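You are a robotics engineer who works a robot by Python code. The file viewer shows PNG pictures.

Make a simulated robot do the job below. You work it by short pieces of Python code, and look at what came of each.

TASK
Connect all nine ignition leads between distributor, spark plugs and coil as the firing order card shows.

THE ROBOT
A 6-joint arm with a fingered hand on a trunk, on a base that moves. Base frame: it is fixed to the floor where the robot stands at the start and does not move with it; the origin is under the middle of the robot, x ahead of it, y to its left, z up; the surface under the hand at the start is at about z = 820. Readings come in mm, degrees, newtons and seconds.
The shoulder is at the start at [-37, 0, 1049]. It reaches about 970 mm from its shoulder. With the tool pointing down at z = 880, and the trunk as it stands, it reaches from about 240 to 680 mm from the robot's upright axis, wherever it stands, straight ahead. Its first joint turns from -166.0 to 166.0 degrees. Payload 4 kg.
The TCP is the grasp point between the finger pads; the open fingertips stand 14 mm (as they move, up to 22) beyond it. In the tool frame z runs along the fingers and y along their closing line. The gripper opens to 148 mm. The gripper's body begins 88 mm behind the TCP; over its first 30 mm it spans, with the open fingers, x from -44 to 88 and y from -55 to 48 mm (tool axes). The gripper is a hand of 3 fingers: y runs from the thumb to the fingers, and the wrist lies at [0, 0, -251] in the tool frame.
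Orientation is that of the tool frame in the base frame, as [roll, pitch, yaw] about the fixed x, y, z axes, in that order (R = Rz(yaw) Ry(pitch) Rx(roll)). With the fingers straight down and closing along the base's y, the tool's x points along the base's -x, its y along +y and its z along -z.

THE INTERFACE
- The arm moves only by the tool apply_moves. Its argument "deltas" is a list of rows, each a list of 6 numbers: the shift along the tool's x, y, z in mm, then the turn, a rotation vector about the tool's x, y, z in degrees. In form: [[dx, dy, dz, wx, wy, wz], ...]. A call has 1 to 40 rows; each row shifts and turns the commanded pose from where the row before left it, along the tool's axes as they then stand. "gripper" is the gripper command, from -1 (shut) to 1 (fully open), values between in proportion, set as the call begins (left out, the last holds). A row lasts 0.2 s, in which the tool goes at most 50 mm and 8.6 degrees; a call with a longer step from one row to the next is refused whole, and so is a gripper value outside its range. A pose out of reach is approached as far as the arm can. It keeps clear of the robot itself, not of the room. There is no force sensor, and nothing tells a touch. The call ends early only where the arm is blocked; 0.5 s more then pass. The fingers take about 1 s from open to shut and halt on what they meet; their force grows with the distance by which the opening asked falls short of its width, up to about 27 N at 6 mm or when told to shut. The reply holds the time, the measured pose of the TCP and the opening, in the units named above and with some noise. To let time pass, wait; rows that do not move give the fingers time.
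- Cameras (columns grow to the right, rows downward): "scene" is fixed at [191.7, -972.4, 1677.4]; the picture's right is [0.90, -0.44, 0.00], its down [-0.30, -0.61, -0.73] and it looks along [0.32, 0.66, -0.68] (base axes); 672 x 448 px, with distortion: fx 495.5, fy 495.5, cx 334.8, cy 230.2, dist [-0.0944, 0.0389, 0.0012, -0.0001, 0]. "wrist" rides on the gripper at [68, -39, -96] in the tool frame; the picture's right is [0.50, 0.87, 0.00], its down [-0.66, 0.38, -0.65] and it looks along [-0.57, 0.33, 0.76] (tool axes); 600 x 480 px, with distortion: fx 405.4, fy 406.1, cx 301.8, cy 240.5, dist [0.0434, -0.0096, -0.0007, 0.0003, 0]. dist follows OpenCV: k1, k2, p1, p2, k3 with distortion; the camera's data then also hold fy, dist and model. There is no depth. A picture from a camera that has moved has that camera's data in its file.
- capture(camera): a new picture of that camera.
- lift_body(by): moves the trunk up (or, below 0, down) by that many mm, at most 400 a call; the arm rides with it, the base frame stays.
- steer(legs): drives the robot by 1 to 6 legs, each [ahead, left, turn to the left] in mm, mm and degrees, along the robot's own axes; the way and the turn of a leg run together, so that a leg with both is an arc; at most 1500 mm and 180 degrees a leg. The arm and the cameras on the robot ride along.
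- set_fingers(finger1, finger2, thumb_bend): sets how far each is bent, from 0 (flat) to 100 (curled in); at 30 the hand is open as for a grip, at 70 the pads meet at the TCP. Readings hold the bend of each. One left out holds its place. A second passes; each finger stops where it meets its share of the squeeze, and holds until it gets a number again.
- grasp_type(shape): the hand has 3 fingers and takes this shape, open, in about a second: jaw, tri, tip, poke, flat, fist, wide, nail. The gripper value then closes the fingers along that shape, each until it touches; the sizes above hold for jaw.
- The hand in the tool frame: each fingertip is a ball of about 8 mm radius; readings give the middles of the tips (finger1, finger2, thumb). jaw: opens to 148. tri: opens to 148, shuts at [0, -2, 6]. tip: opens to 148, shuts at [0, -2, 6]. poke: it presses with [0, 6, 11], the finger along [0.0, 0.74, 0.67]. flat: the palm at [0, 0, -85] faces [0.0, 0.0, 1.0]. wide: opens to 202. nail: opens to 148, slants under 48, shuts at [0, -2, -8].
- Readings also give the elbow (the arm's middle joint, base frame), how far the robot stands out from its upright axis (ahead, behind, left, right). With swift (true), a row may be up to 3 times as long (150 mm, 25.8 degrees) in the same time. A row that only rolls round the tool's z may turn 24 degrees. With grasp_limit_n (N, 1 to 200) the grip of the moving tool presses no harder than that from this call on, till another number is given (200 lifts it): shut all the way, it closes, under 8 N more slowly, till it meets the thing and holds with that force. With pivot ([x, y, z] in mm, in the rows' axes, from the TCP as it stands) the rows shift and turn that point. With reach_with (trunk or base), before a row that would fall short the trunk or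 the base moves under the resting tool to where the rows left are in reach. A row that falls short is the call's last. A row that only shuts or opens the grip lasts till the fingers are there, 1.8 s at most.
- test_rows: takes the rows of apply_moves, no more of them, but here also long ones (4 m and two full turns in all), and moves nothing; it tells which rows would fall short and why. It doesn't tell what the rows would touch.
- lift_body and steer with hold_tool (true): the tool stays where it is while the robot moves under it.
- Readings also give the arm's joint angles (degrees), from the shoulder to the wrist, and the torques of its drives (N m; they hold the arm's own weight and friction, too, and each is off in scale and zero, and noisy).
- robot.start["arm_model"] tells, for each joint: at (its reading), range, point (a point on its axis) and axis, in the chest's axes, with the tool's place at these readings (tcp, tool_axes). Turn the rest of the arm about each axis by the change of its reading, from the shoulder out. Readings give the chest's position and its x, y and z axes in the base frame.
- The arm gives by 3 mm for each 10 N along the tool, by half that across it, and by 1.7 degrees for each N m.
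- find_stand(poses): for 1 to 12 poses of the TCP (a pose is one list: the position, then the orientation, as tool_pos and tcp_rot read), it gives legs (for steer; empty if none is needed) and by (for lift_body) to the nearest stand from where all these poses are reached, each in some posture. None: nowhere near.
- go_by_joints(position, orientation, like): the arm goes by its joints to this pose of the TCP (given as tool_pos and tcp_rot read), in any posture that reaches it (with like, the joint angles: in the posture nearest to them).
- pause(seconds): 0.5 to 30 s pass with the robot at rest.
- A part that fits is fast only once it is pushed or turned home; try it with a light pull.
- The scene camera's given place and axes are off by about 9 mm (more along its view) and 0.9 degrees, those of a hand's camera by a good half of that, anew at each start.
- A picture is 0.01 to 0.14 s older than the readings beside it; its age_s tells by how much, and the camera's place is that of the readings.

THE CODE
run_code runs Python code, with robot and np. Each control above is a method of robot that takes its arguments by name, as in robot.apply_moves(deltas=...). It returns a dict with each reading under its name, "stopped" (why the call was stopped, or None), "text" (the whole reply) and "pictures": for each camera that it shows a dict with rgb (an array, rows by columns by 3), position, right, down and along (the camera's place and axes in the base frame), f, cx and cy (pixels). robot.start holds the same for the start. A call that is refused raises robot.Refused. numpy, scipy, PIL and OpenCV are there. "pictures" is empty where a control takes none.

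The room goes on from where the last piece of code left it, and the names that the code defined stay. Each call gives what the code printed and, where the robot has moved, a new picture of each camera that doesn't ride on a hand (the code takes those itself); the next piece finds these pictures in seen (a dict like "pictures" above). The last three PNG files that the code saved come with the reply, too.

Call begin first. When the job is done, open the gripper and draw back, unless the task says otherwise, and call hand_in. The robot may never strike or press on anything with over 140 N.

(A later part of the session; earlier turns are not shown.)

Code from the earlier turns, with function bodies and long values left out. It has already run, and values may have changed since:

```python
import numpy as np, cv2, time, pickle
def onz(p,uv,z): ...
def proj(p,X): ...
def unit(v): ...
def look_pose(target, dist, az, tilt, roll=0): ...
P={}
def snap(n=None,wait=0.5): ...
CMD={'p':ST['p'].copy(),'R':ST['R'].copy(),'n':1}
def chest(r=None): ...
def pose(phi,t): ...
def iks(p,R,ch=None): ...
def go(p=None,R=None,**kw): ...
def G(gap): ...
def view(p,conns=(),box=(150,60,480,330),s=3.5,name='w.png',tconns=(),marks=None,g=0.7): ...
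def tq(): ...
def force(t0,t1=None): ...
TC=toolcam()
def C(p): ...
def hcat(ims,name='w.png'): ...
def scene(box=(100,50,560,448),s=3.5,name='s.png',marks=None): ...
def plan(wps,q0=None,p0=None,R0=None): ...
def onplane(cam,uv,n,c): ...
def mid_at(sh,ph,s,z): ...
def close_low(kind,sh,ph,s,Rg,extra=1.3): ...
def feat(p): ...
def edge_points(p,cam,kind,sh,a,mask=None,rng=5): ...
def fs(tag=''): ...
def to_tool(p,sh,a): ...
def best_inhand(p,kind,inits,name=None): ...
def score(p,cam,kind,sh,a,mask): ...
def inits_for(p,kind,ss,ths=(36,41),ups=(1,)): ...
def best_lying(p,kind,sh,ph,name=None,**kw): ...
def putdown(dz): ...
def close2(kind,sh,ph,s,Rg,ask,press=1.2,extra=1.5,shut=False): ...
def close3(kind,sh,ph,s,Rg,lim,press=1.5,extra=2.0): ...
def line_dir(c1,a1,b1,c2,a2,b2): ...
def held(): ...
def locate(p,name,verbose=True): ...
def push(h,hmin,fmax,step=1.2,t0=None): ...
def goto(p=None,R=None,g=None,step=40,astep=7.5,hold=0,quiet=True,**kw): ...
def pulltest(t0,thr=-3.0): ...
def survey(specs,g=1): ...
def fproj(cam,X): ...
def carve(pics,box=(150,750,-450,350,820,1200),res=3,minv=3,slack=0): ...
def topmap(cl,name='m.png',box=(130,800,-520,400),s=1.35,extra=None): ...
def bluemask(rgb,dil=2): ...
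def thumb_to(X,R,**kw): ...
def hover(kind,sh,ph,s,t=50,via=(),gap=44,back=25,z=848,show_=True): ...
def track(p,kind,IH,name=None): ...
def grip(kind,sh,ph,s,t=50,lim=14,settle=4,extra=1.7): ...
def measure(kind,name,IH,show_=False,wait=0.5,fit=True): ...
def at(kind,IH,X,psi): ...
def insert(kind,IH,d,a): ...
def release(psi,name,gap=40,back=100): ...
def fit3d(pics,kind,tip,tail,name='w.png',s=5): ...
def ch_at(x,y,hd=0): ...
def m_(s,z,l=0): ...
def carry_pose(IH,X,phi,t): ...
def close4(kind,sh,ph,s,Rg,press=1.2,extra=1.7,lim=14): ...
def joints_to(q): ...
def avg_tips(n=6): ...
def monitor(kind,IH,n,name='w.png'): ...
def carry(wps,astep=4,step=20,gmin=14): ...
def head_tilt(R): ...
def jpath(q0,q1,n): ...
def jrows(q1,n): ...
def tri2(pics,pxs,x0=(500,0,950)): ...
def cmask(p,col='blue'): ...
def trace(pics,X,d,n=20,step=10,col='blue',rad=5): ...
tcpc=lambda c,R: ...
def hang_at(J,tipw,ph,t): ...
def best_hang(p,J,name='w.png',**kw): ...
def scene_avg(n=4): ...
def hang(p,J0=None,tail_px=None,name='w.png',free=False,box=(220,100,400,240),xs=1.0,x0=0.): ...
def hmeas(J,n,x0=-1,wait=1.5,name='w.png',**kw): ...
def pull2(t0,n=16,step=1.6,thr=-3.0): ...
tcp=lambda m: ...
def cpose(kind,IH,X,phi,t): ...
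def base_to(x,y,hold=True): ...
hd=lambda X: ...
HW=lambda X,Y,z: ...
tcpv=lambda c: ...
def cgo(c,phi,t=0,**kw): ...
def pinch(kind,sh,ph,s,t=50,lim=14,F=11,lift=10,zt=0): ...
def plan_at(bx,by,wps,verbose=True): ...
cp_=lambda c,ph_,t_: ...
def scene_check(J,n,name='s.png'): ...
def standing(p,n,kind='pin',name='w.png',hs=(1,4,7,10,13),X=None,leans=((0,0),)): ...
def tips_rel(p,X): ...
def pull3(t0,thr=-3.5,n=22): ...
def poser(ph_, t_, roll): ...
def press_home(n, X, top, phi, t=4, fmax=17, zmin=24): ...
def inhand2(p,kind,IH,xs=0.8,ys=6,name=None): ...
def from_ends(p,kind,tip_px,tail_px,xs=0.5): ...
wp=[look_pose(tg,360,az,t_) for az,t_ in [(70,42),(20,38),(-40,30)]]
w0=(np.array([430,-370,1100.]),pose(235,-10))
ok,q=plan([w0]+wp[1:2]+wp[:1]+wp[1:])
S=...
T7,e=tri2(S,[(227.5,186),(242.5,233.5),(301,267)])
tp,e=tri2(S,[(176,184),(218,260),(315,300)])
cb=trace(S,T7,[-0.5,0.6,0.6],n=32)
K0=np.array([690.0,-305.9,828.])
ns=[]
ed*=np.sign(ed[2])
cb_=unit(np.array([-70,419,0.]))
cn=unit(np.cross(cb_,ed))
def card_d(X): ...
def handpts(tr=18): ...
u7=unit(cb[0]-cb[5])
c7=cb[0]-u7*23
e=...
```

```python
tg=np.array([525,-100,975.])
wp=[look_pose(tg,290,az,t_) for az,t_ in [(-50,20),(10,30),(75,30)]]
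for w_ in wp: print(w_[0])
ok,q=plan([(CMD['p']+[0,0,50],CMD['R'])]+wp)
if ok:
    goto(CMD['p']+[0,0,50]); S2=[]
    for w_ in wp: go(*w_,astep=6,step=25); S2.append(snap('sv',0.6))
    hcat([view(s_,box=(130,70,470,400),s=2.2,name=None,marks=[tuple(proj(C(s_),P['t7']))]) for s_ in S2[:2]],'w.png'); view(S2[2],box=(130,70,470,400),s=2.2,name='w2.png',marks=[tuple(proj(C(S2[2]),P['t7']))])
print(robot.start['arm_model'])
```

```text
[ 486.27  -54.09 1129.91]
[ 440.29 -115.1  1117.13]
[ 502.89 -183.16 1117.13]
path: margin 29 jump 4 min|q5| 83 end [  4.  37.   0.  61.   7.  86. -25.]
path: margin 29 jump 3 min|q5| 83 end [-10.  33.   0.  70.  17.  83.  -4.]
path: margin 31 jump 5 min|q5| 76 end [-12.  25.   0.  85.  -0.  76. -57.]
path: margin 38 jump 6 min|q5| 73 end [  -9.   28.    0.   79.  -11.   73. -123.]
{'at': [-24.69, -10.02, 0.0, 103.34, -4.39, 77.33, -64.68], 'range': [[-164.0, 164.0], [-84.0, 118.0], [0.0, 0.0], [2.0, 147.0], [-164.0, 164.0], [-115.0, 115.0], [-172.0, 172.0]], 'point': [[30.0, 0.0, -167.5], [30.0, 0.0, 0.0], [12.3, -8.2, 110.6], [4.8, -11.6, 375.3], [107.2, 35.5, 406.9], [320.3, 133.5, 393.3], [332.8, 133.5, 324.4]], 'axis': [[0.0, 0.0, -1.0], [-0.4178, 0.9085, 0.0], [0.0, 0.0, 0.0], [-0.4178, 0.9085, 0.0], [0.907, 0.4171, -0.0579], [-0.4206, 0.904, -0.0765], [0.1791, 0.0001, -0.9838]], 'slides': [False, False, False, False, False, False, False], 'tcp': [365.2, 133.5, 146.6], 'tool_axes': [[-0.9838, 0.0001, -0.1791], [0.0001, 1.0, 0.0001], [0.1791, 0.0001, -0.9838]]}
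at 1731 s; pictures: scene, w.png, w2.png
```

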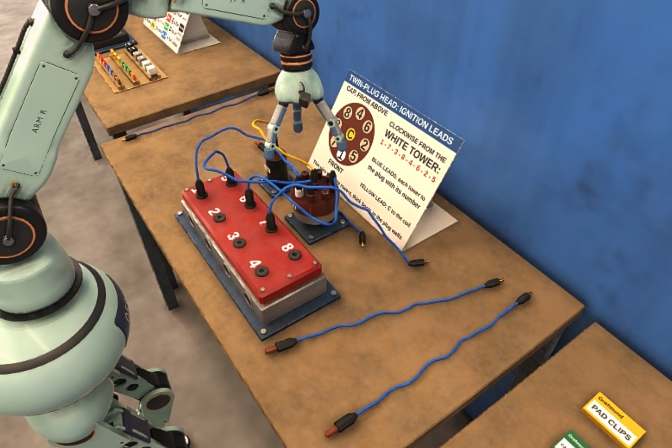

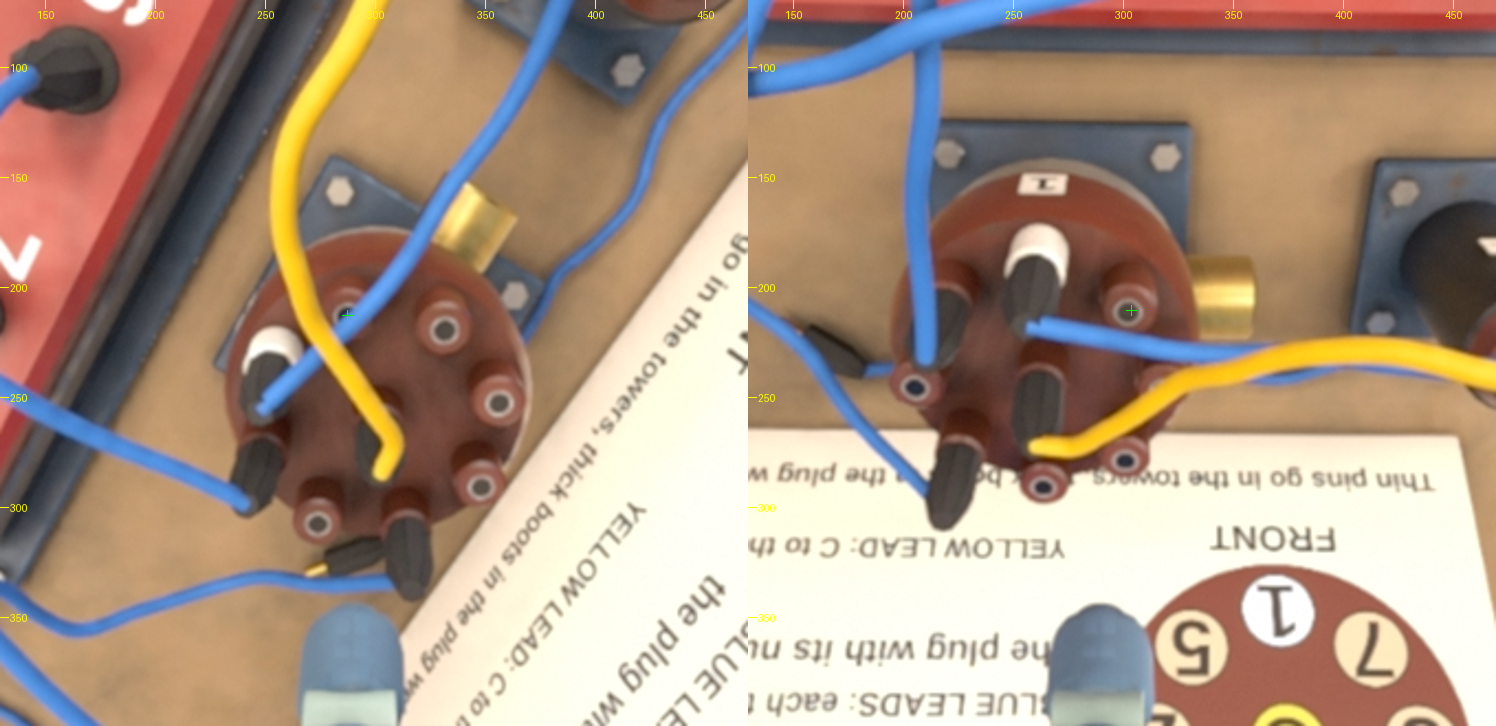

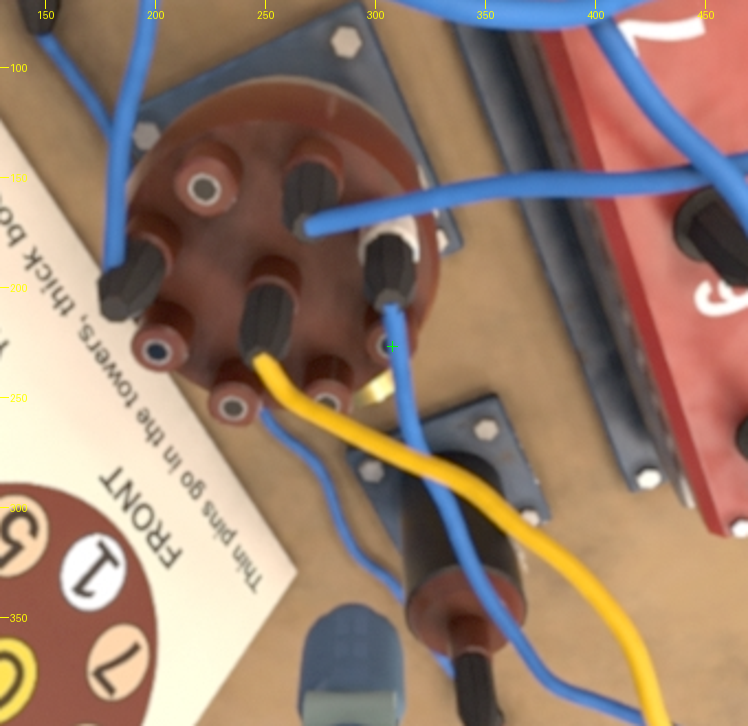

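```python
c1=trace(S2,P['t1']+[0,2,35],[0,1,0],n=14); print((c1-P['t7']).round(0))
cy=trace(S2,P['tC']+[0,2,36],[-0.2,0.8,0.5],n=16,col='yellow'); print((cy-P['t7']).round(0))
```

```text
[[ -8. -31.  35.]
 [ -6. -21.  32.]
 [ -4. -11.  30.]
 [ -4.  -1.  30.]
 [ -2.   9.  26.]
 [ -1.  18.  23.]
 [  0.  27.  18.]
 [  1.  34.  10.]
 [  1.  39.  -1.]
 [  3.  40. -12.]
 [  4.  39. -22.]
 [  5.  40. -32.]
 [  6.  45. -42.]
 [  7.  50. -51.]
 [  8.  54. -60.]]
[[ 35. -24.  36.]
 [ 31. -16.  41.]
 [ 25.  -9.  46.]
 [ 17.  -5.  52.]
 [  9.  -1.  57.]
 [  1.   3.  62.]
 [ -7.   6.  67.]
 [-15.  10.  71.]
 [-22.  14.  79.]
 [-28.  19.  85.]
 [-35.  25.  88.]
 [-42.  31.  94.]
 [-47.  39.  99.]
 [-51.  47. 103.]
 [-52.  57. 107.]
 [-53.  66. 112.]
 [-54.  77. 112.]]
at 1731 s; pictures: none, as the robot has not moved
```

```python
tg=np.array([470,-10,1010.])
wp=[look_pose(tg,340,az,t_) for az,t_ in [(70,28),(10,28),(-50,25)]]
for w_ in wp: print(w_[0])
ok,q=plan([(CMD['p']+[0,0,60],CMD['R'])]+wp)
if ok:
    goto(CMD['p']+[0,0,60]); S3=[]
    for w_ in wp: go(*w_,astep=6,step=25); S3.append(snap('sv',0.6))
    hcat([view(s_,box=(0,0,600,480),s=1.3,name=None) for s_ in S3[:2]],'w.png'); view(S3[2],box=(0,0,600,480),s=1.3,name='w2.png')
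    c1=trace(S3+S2[:2],P['t1']+[0,2,35],[0,1,0],n=45,rad=4); print(c1[::2].round(0))
    cy=trace(S3+S2[:2],P['tC']+[0,2,36],[-0.2,0.8,0.5],n=34,col='yellow'); print(cy[::2].round(0))
```

```text
[ 434.41 -108.26 1199.19]
[ 367.11  -28.31 1199.19]
[ 409.16   62.26 1204.4 ]
path: margin 34 jump 4 min|q5| 77 end [  -9.   26.    0.   72.  -11.   81. -124.]
path: margin 31 jump 4 min|q5| 82 end [ -19.   19.    0.   81.  -11.   84. -109.]
path: margin 27 jump 6 min|q5| 85 end [-24.  17.   0.  85.   1.  87. -46.]
path: margin 27 jump 5 min|q5| 82 end [-26.  23.   0.  74.  14.  82.  13.]
[[ 507. -125.  992.]
 [ 509. -105.  989.]
 [ 513.  -86.  984.]
 [ 514.  -67.  978.]
 [ 511.  -47.  974.]
 [ 509.  -26.  977.]
 [ 506.   -6.  979.]
 [ 500.   12.  986.]
 [ 492.   28.  997.]
 [ 478.   42. 1003.]
 [ 461.   53. 1007.]
 [ 444.   60. 1016.]
 [ 430.   66. 1029.]
 [ 411.   67. 1038.]
 [ 391.   63. 1041.]
 [ 372.   56. 1040.]
 [ 353.   48. 1039.]
 [ 336.   37. 1042.]
 [ 320.   25. 1037.]
 [ 310.   12. 1023.]
 [ 305.    2. 1005.]
 [ 301.   -3.  986.]
 [ 297.   -5.  966.]]
[[ 550. -118.  993.]
 [ 539. -102. 1001.]
 [ 523.  -95. 1015.]
 [ 506.  -87. 1023.]
 [ 492.  -79. 1035.]
 [ 479.  -69. 1046.]
 [ 468.  -55. 1056.]
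 [ 462.  -37. 1065.]
 [ 460.  -17. 1070.]
 [ 455.    3. 1067.]
 [ 458.   23. 1066.]
 [ 470.   40. 1058.]
 [ 484.   52. 1049.]
 [ 498.   58. 1035.]
 [ 514.   64. 1022.]
 [ 520.   70. 1003.]
 [ 524.   67.  982.]
 [ 531.   66.  963.]]
at 1740 s; pictures: scene, w.png, w2.png
```

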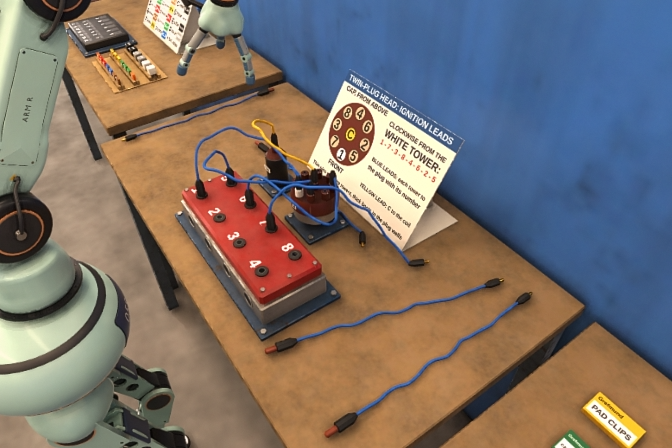

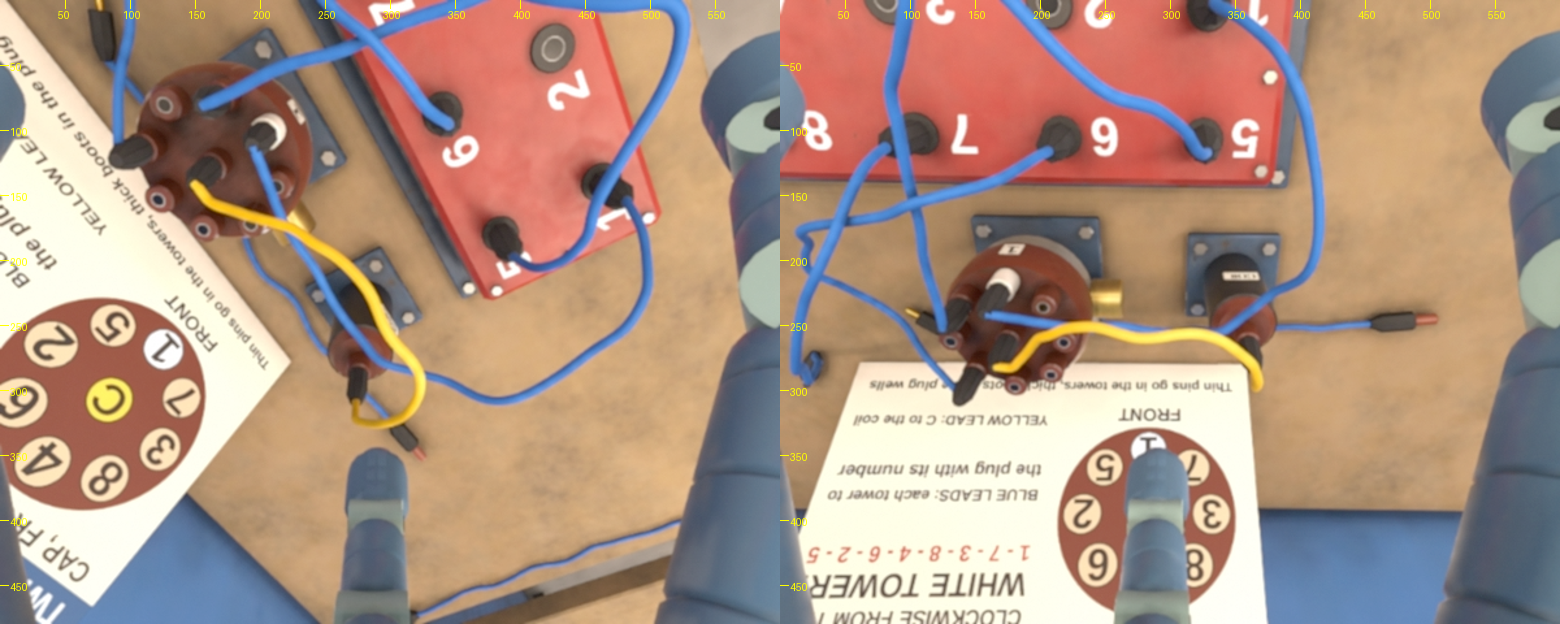

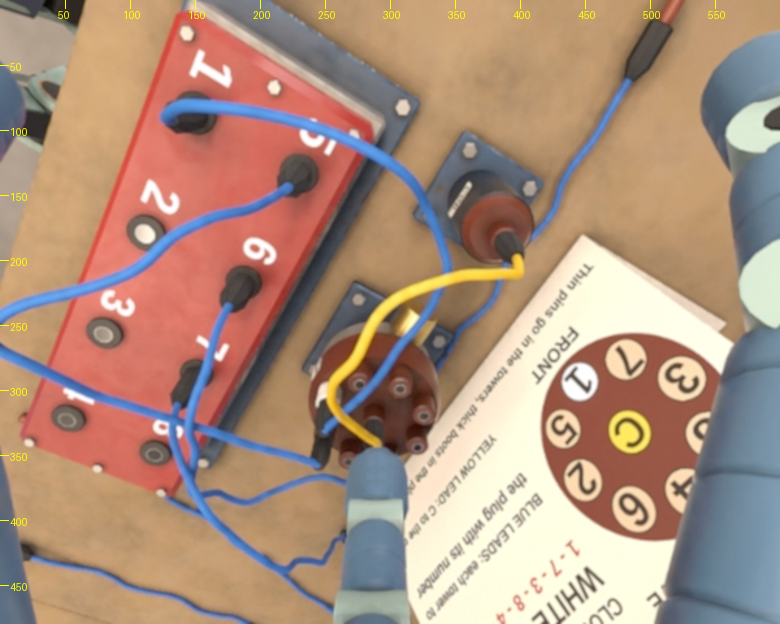

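```python
base_to(45,-219,hold=True)
Rp=pose(0,-15); w_=lambda c,R=None:(tcpc(np.array(c,float),Rp if R is None else R),Rp if R is None else R)
wp=[(np.array([500,0,1200.]),pose(300,0)),w_([560,-30,1130]),w_([545,-30,1040]),w_([535,-32,975]),w_([455,-42,975])]
ok,q=plan(wp)
print([round(min(card_d(a+b@x)-r for x,r in handpts(9))) for a,b in wp])
```

```text
base [47.2, -218.5, -0.2] None gap 147.9
path: margin 34 jump 5 min|q5| 75 end [-27.  17.   0.  84.  -2.  75. -93.]
path: margin 10 jump 6 min|q5| 76 end [ -18.   37.    0.   62.    3.   91. -162.]
path: margin 10 jump 5 min|q5| 77 end [ -19.   38.    0.   75.    3.   77. -162.]
path: margin 9 jump 5 min|q5| 68 end [ -19.   42.    0.   81.    4.   68. -163.]
path: margin 9 jump 7 min|q5| 58 end [ -20.   32.    0.  100.    4.   58. -162.]
[284, 173, 141, 118, 188]
at 1742 s; pictures: scene
```

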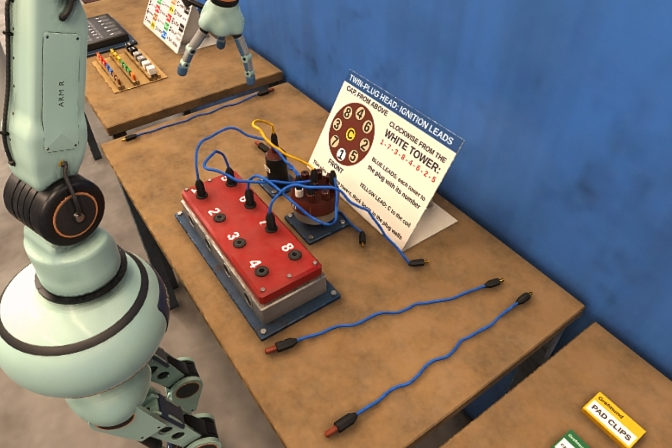

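```python
go(*wp[0],g=-1,astep=6,step=25,grasp_limit_n=20); go(*wp[1],astep=6,step=25); go(*wp[2],step=20); go(*w_([537,-30,967]),step=12)
goto(CMD['p']+[-3,0,0]); t0=tq(); out=[]
for i in range(8):
    goto(CMD['p']+[-10,-1,0],step=5); F=force(t0); out.append(F.round(1))
    if np.linalg.norm(F)>7: break
print(out,CMD['p']); p=snap('a',0.6); view(p,box=(0,0,600,480),s=1.5,name='w.png'); scene((180,90,400,260),5,'s.png')
```

```text
[array([0.1, 0.8, 0.2]), array([0.6, 0.3, 0.3]), array([0.9, 0. , 1.8]), array([1.1, 0.3, 2.3]), array([ 1.2, -0.1,  2.5]), array([1.6, 0.2, 3. ]), array([ 2.7, -0.1,  3.5]), array([ 4.5, -0.7,  4.4])] [455.55 -38.   972.8 ]
at 1761 s; pictures: scene, w.png, s.png
```

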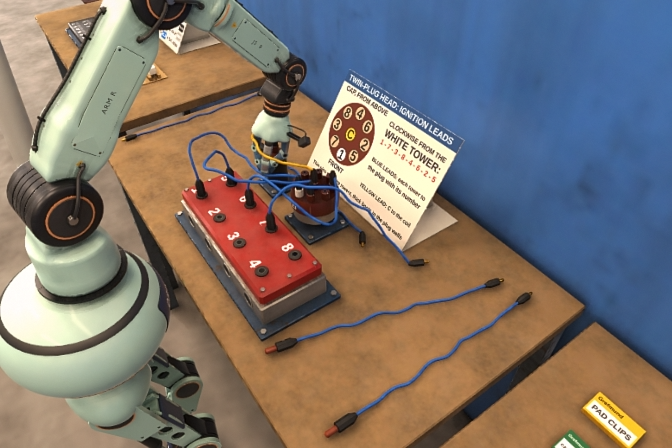

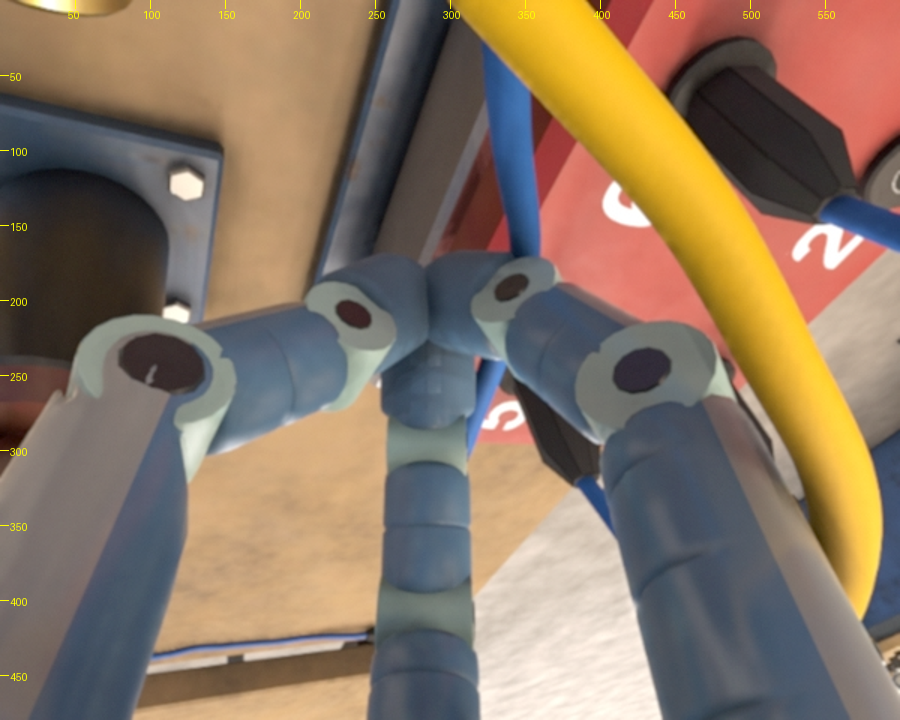

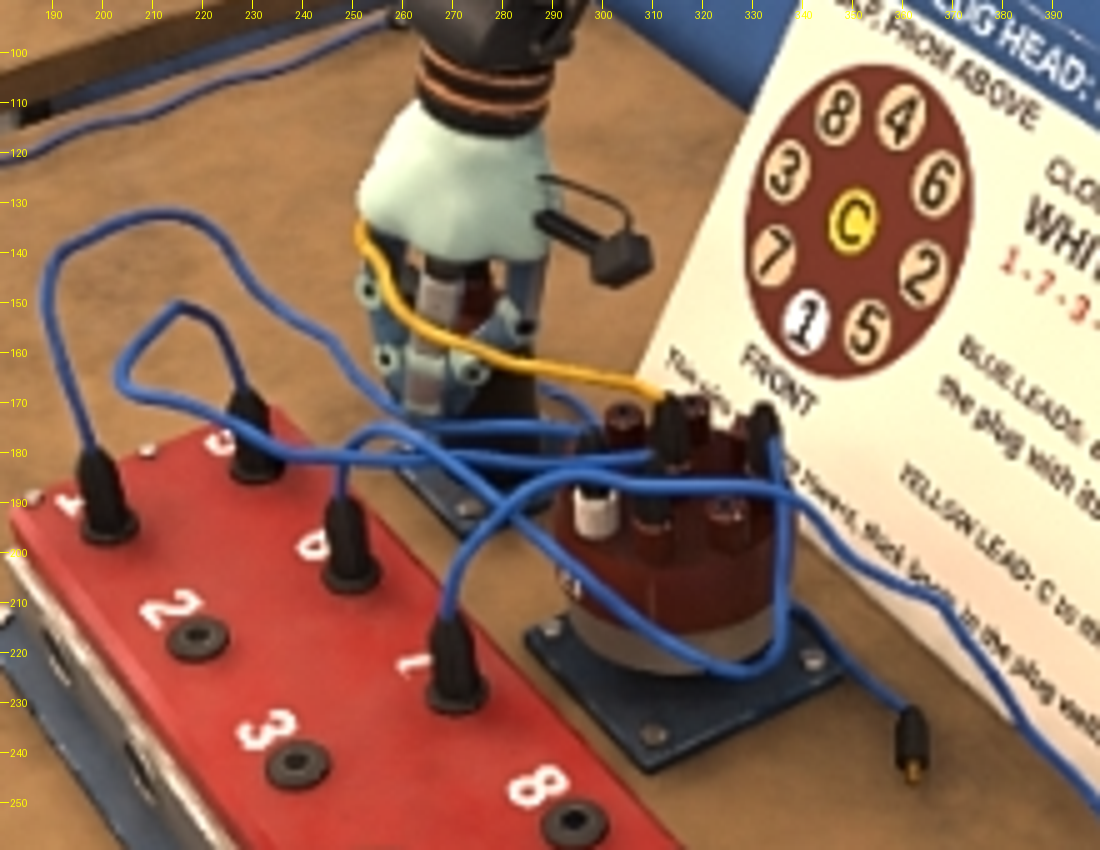

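```python
go(*w_([537,-30,975]),step=10); go(*w_([548,-30,1040]),step=12); go(*w_([560,-30,1130]),step=20)
def capview(azs=((-50,20),(10,30),(75,30)),tg=(525,-100,975.),d=290,mk='t7'):
    wp=[look_pose(np.array(tg,float),d,az,t_) for az,t_ in azs]; out=[]
    for w in wp: go(*w,astep=6,step=25,g=1); out.append(snap('sv',0.6))
    hcat([view(s_,box=(150,90,450,390),s=1.75,name=None,marks=[tuple(proj(C(s_),P[mk]))]) for s_ in out],'w.png'); return out
S2=capview(((75,30),(10,30),(-50,20)))
c1=trace(S2,P['t1']+[0,2,35],[-.2,1,0],n=9,rad=4); print((c1-P['t7']).round(0))
cy=trace(S2,P['tC']+[0,2,36],[-0.5,0.6,0.4],n=12,col='yellow'); print((cy-P['t7']).round(0))
```

```text
[[ -8. -31.  35.]
 [ -6. -20.  31.]
 [ -5. -10.  28.]
 [ -3.  -1.  27.]
 [ -2.   9.  25.]
 [ -1.  18.  20.]
 [  0.  26.  13.]
 [  1.  32.   4.]
 [  1.  38.  -4.]
 [  2.  41. -15.]]
[[ 35. -24.  36.]
 [ 30. -16.  40.]
 [ 24.  -9.  45.]
 [ 15.  -5.  49.]
 [  8.  -2.  55.]
 [ -1.   1.  60.]
 [ -9.   5.  64.]
 [-17.   8.  70.]
 [-24.  13.  76.]
 [-31.  17.  82.]
 [-37.  23.  87.]
 [-44.  28.  92.]
 [-50.  36.  96.]]
at 1775 s; pictures: scene, w.png
```

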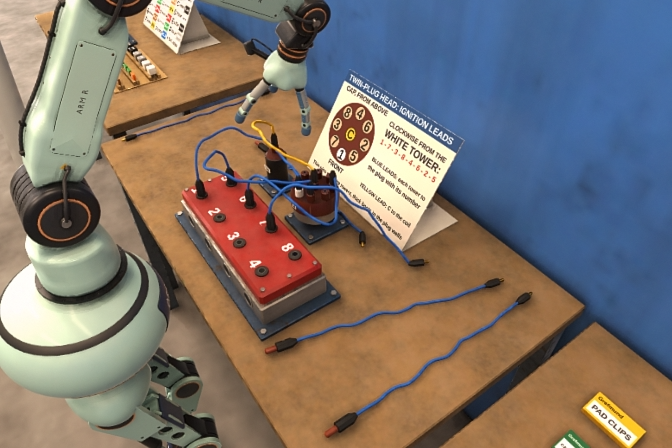

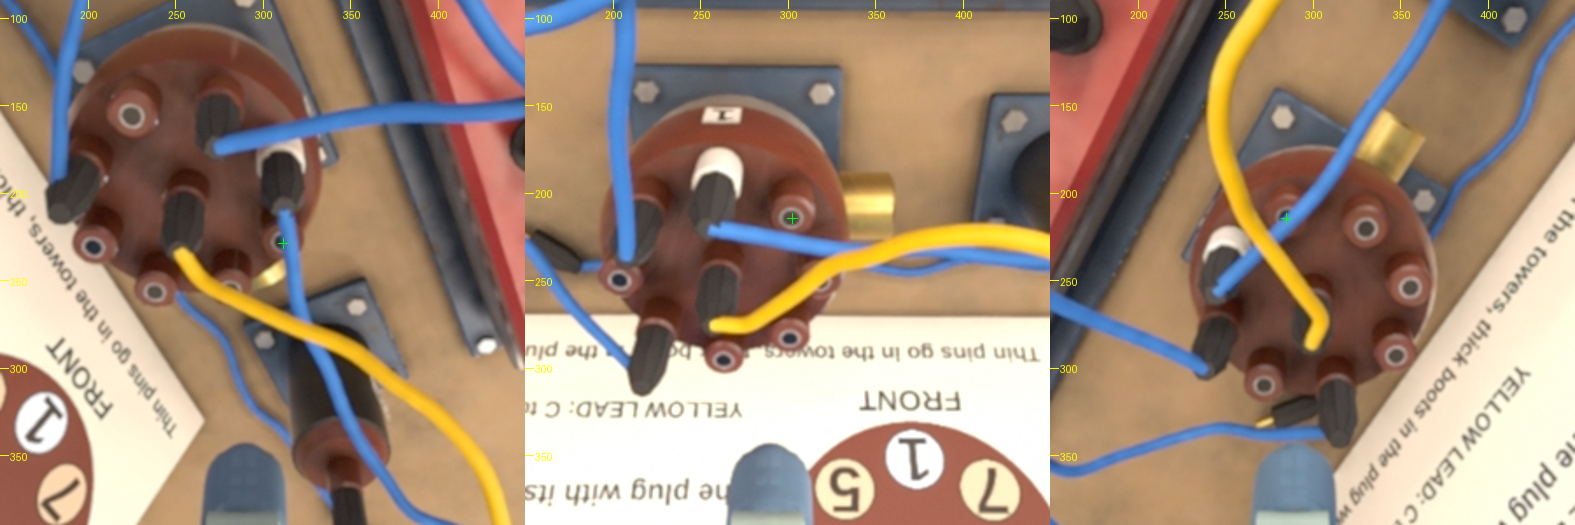

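```python
S4=capview(((-40,5),(0,42),(30,15)),tg=(510,-55,978),d=300)
c1=trace(S4,P['t1']+[0,2,35],[0.1,1,-.2],n=16,rad=3.5); print((c1).round(1))
hcat([view(s_,box=(150,90,450,390),s=1.75,name=None,marks=[tuple(proj(C(s_),x)) for x in c1]) for s_ in S4],'w.png')
```

```text
[[ 506.9 -124.7  992.1]
 [ 508.6 -115.5  987.6]
 [ 509.7 -105.6  985.7]
 [ 510.6  -95.6  984.6]
 [ 513.   -86.1  982.4]
 [ 513.4  -76.1  980.5]
 [ 513.4  -66.2  978.7]
 [ 512.8  -56.5  976.4]
 [ 511.1  -46.6  975. ]
 [ 509.6  -36.6  974.3]
 [ 508.6  -26.4  976.7]
 [ 507.6  -16.6  978.6]
 [ 505.3   -7.2  982.2]
 [ 502.6    1.9  985.6]
 [ 499.6   11.4  987.3]
 [ 495.7   20.   991.2]
 [ 492.3   28.2  996.3]]
at 1782 s; pictures: scene, w.png
```

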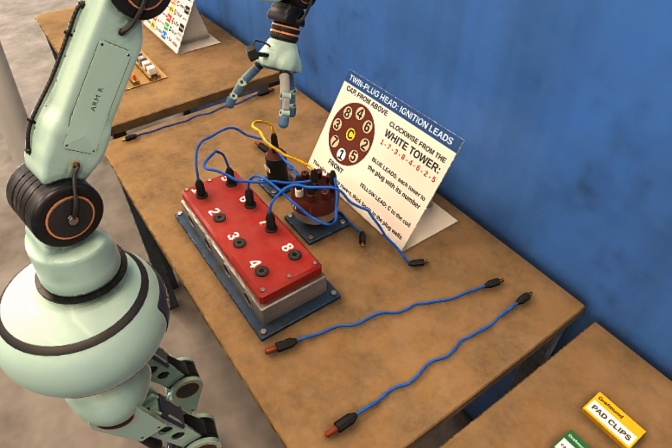

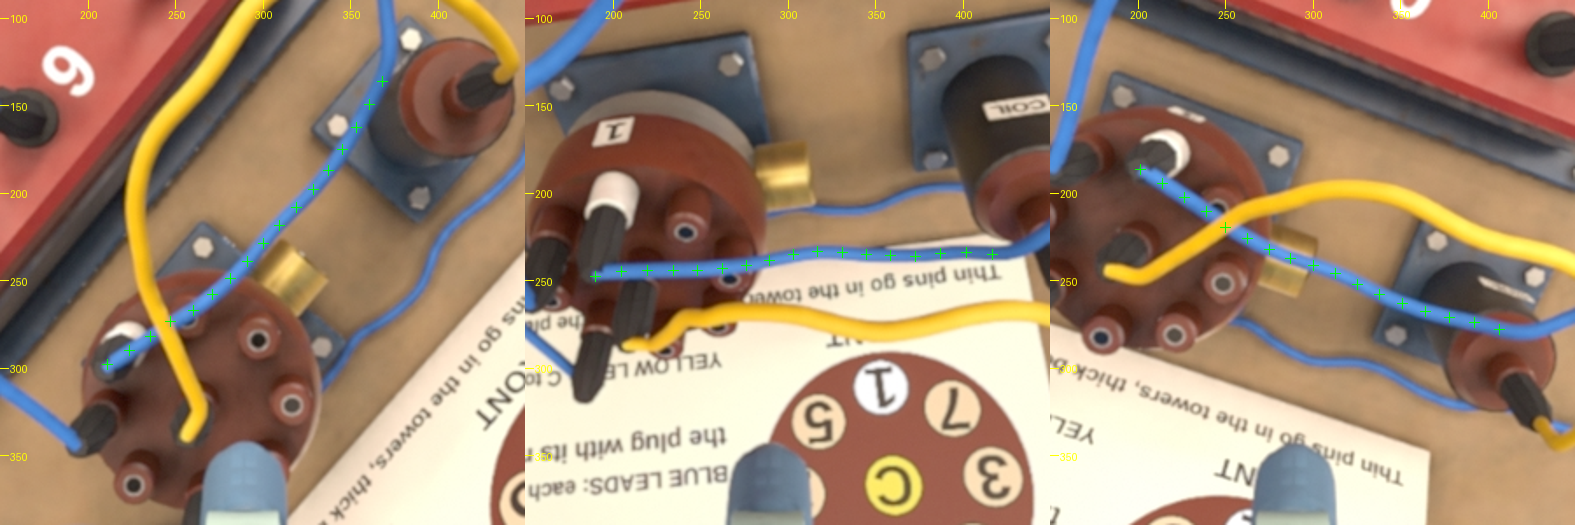

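```python
Rp=pose(3,-15); ck=np.array([511.3,-47,973.5])
wp=[w_(ck+[45,10,150]),w_(ck+[18,5,60]),w_(ck+[5,0,20]),w_(ck)]
ok,q=plan(wp)
if ok:
    go(*wp[0],g=G(30),astep=6,step=25,grasp_limit_n=200); go(*wp[1],step=15); go(*wp[2],step=8); go(*wp[3],step=5); p=snap('a',0.5); I1=view(p,box=(150,60,450,330),s=2.4,name=None); fs()
    goto(g=-1,hold=4,grasp_limit_n=15); fs(); p=snap('a',0.5); I2=view(p,box=(150,60,450,330),s=2.4,name=None); hcat([I1,I2],'w.png'); scene((180,90,400,260),5,'s.png')
```

```text
path: margin 7 jump 5 min|q5| 88 end [ -18.   36.    0.   65.    3.   89. -165.]
path: margin 6 jump 6 min|q5| 74 end [ -18.   36.    0.   81.    3.   74. -166.]
path: margin 6 jump 3 min|q5| 67 end [ -18.   37.    0.   86.    3.   67. -166.]
path: margin 6 jump 1 min|q5| 64 end [ -18.   38.    0.   88.    3.   64. -166.]
 30.2 [62.0, 62.0, 62.0] [[21.0, 11.3, 5.1], [-20.2, 11.1, 6.6], [-0.1, -23.5, 6.6]]
 0.0 [70.0, 71.0, 70.0] [[6.2, 3.3, 5.7], [-4.6, 3.2, 7.3], [0.2, -3.4, 6.1]]
at 1794 s; pictures: scene, w.png, s.png
```

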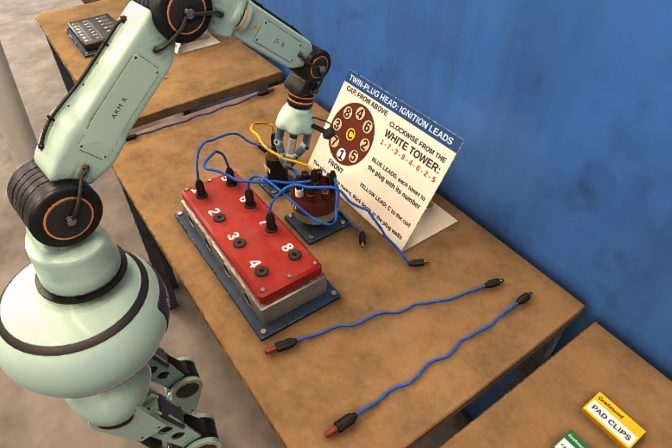

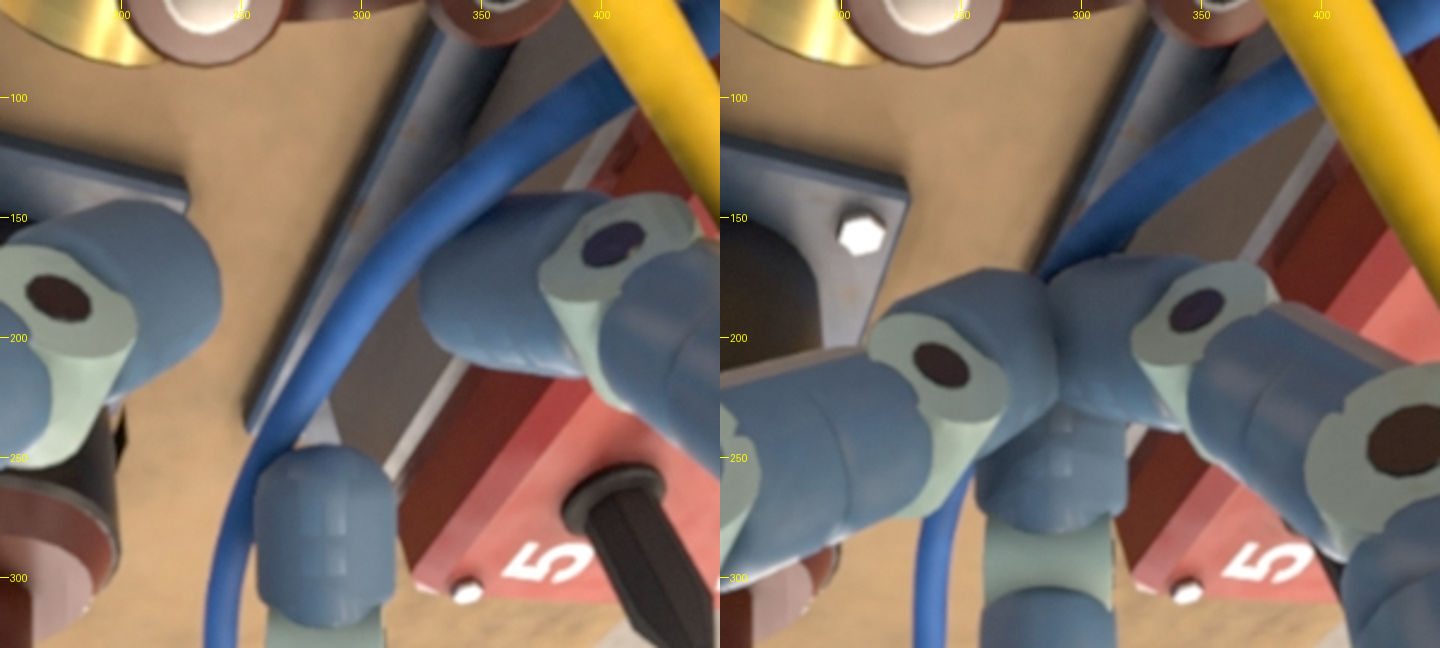

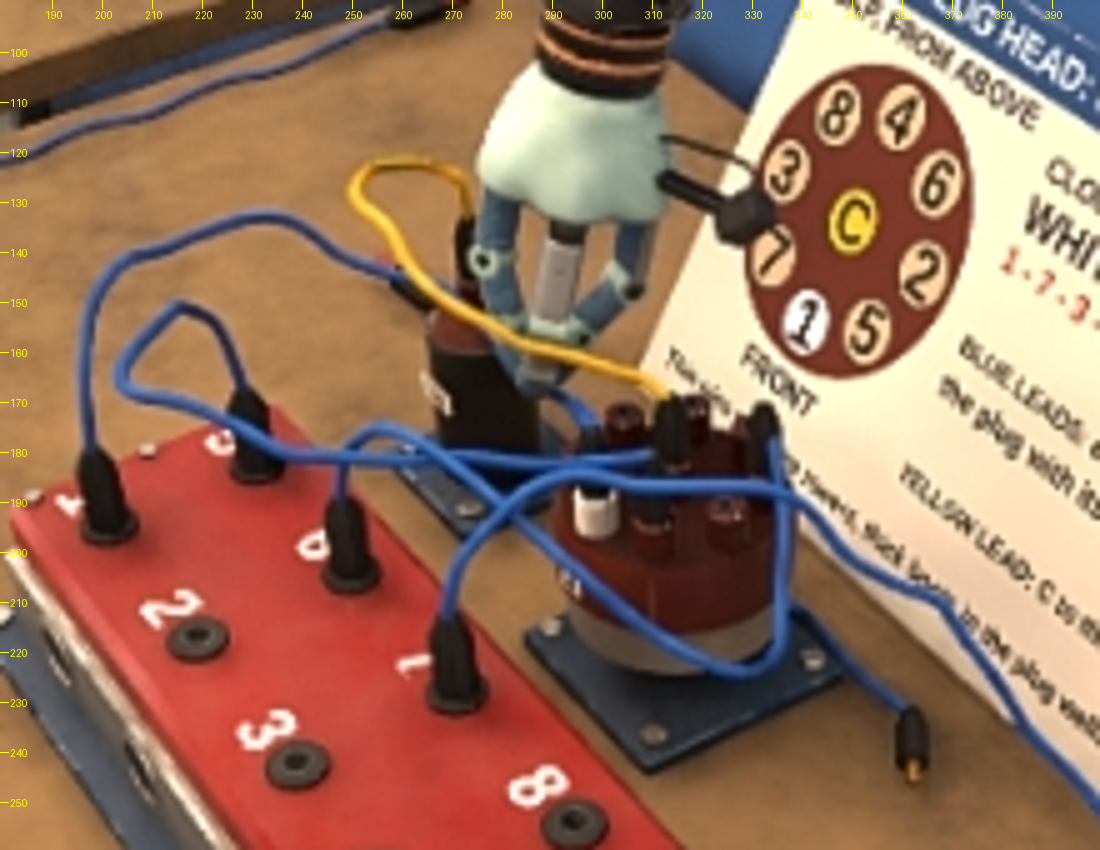

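```python
goto(g=G(32),hold=3,grasp_limit_n=200); pA=snap('a',0.8)
goto(CMD['p']+CMD['R']@np.array([0,-6,5]),step=3); pB=snap('b',0.8)
for px in [(290,208),(262,248),(340,148)]: print(onplane(TC,px,[0,1,0],0),onplane(TC,px,[0,0,1],6))
hcat([view(x,box=(150,30,450,330),s=2.4,name=None) for x in (pA,pB)],'w.png'); fs()
print([ (CMD['R'].T@(x-CMD['p'])).round(1) for x in c1[5:12]])
```

```text
[4.01 0.   2.92] [1.99 1.07 6.  ]
[-14.9   0.    3.2] [-17.27   0.97   6.  ]
[30.26  0.   -2.52] [26.75  3.13  6.  ]
 31.3 [61.0, 62.0, 61.0] [[22.1, 11.9, 6.6], [-19.3, 12.2, 5.8], [0.4, -24.2, 6.0]]
[array([29.2,  7.2, -5.9]), array([19.3,  6.3, -4.3]), array([ 9.5,  5.8, -2.1]), array([-0.4,  6.6, -0.4]), array([-10.4,   7.3,   0.5]), array([-20.7,   8.4,  -1.7]), array([-30.6,   9.4,  -3.4])]
at 1798 s; pictures: scene, w.png
```

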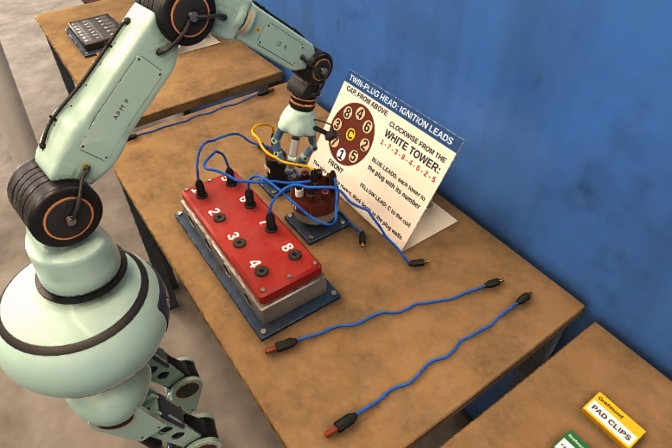

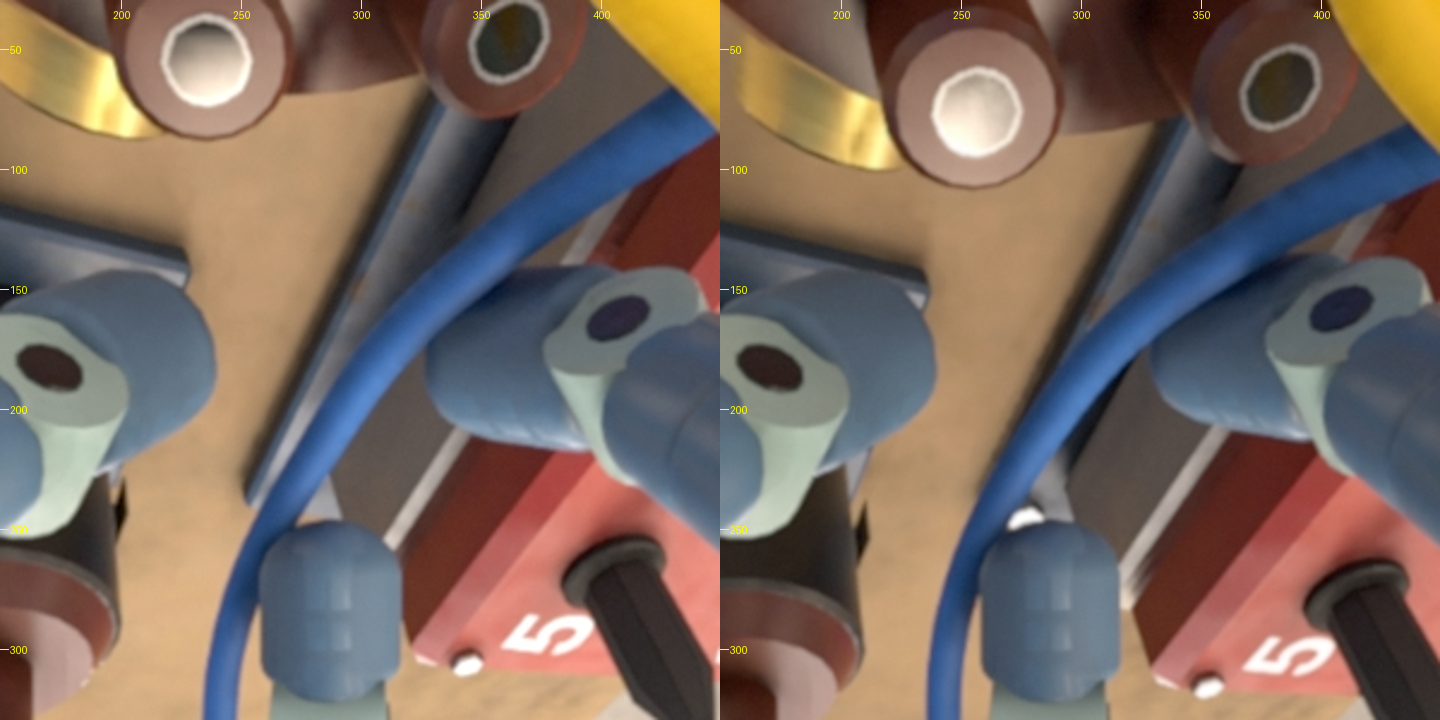

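```python
goto(CMD['p']+CMD['R']@np.array([0,14,-6]),g=G(36),step=3); pA=snap('a',0.8)
goto(CMD['p']+CMD['R']@np.array([0,0,5]),step=3); pB=snap('b',0.8)
m=lambda p:[tuple(proj(C(p),x)) for x in c1[4:12]]
hcat([view(x,box=(150,30,450,330),s=2.4,name=None,marks=m(x)) for x in (pA,pB)],'w.png'); fs()
print([ (CMD['R'].T@(x-CMD['p'])).round(1) for x in c1[5:12]])
```

```text
36.1 [60.0, 60.0, 60.0] [[22.8, 13.3, 6.6], [-21.7, 12.3, 6.0], [-0.6, -26.5, 5.8]]
[array([29.2, -6.8, -4.9]), array([19.3, -7.7, -3.3]), array([ 9.5, -8.2, -1.1]), array([-0.4, -7.4,  0.6]), array([-10.4,  -6.7,   1.5]), array([-20.7,  -5.6,  -0.7]), array([-30.6,  -4.6,  -2.4])]
at 1802 s; pictures: scene, w.png
```

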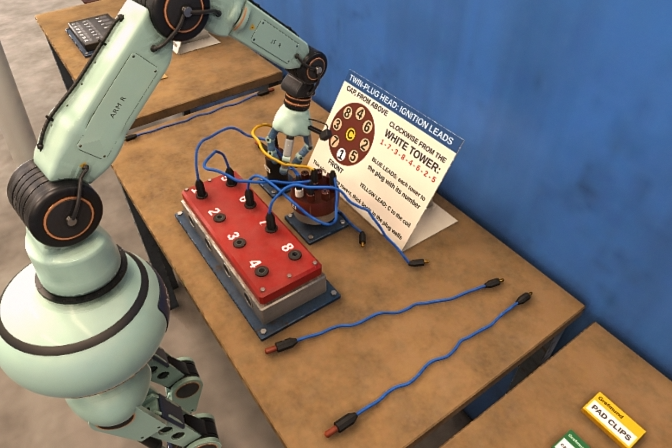

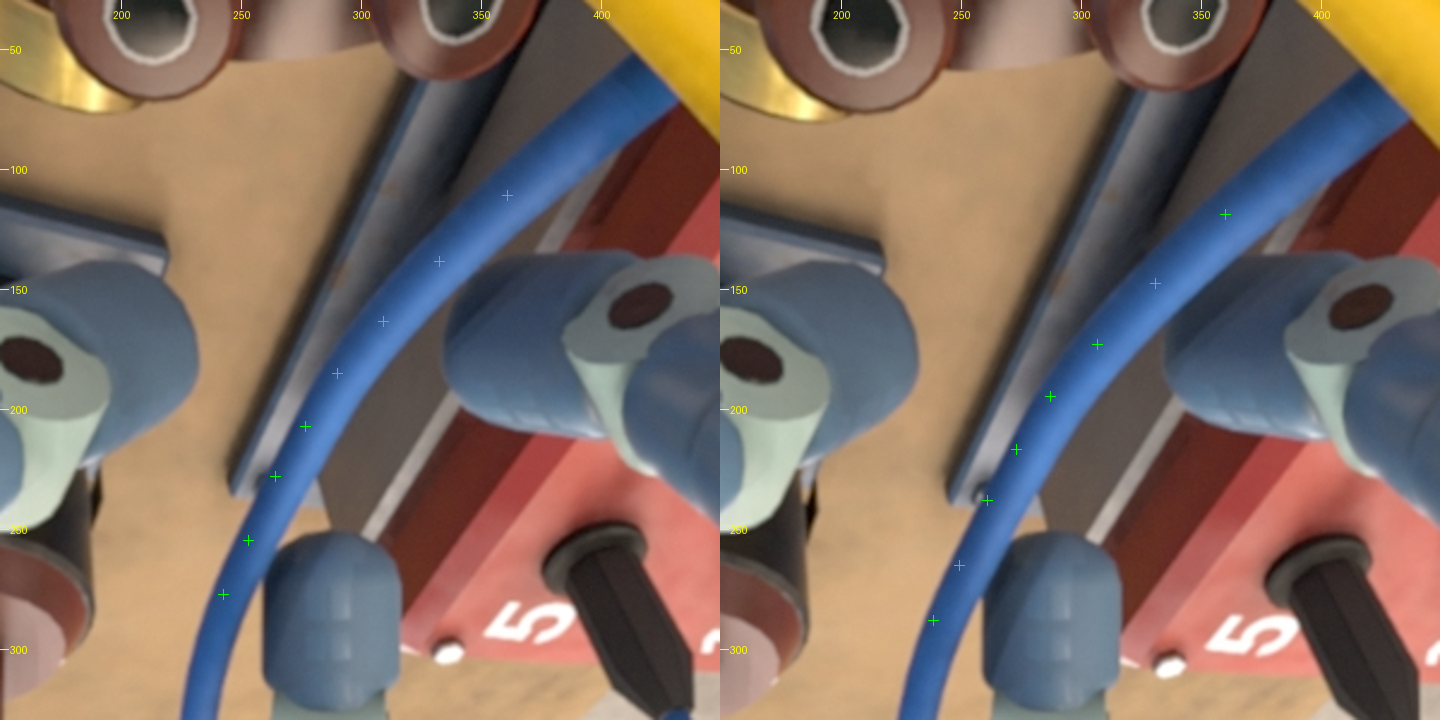

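```python
goto(CMD['p']+CMD['R']@np.array([0,-3,-2.5]),step=3)
goto(g=G(14),hold=2); pA=snap('a',0.5)
goto(g=-1,hold=4,grasp_limit_n=15); fs(); pB=snap('b',0.5)
hcat([view(x,box=(150,30,450,330),s=2.4,name=None) for x in (pA,pB)],'w.png'); scene((180,90,400,260),5,'s.png')
```

```text
6.3 [72.0, 71.0, 68.0] [[4.0, 3.5, 3.0], [-5.5, 3.7, 3.3], [0.1, -8.6, 3.7]]
at 1807 s; pictures: scene, w.png, s.png
```

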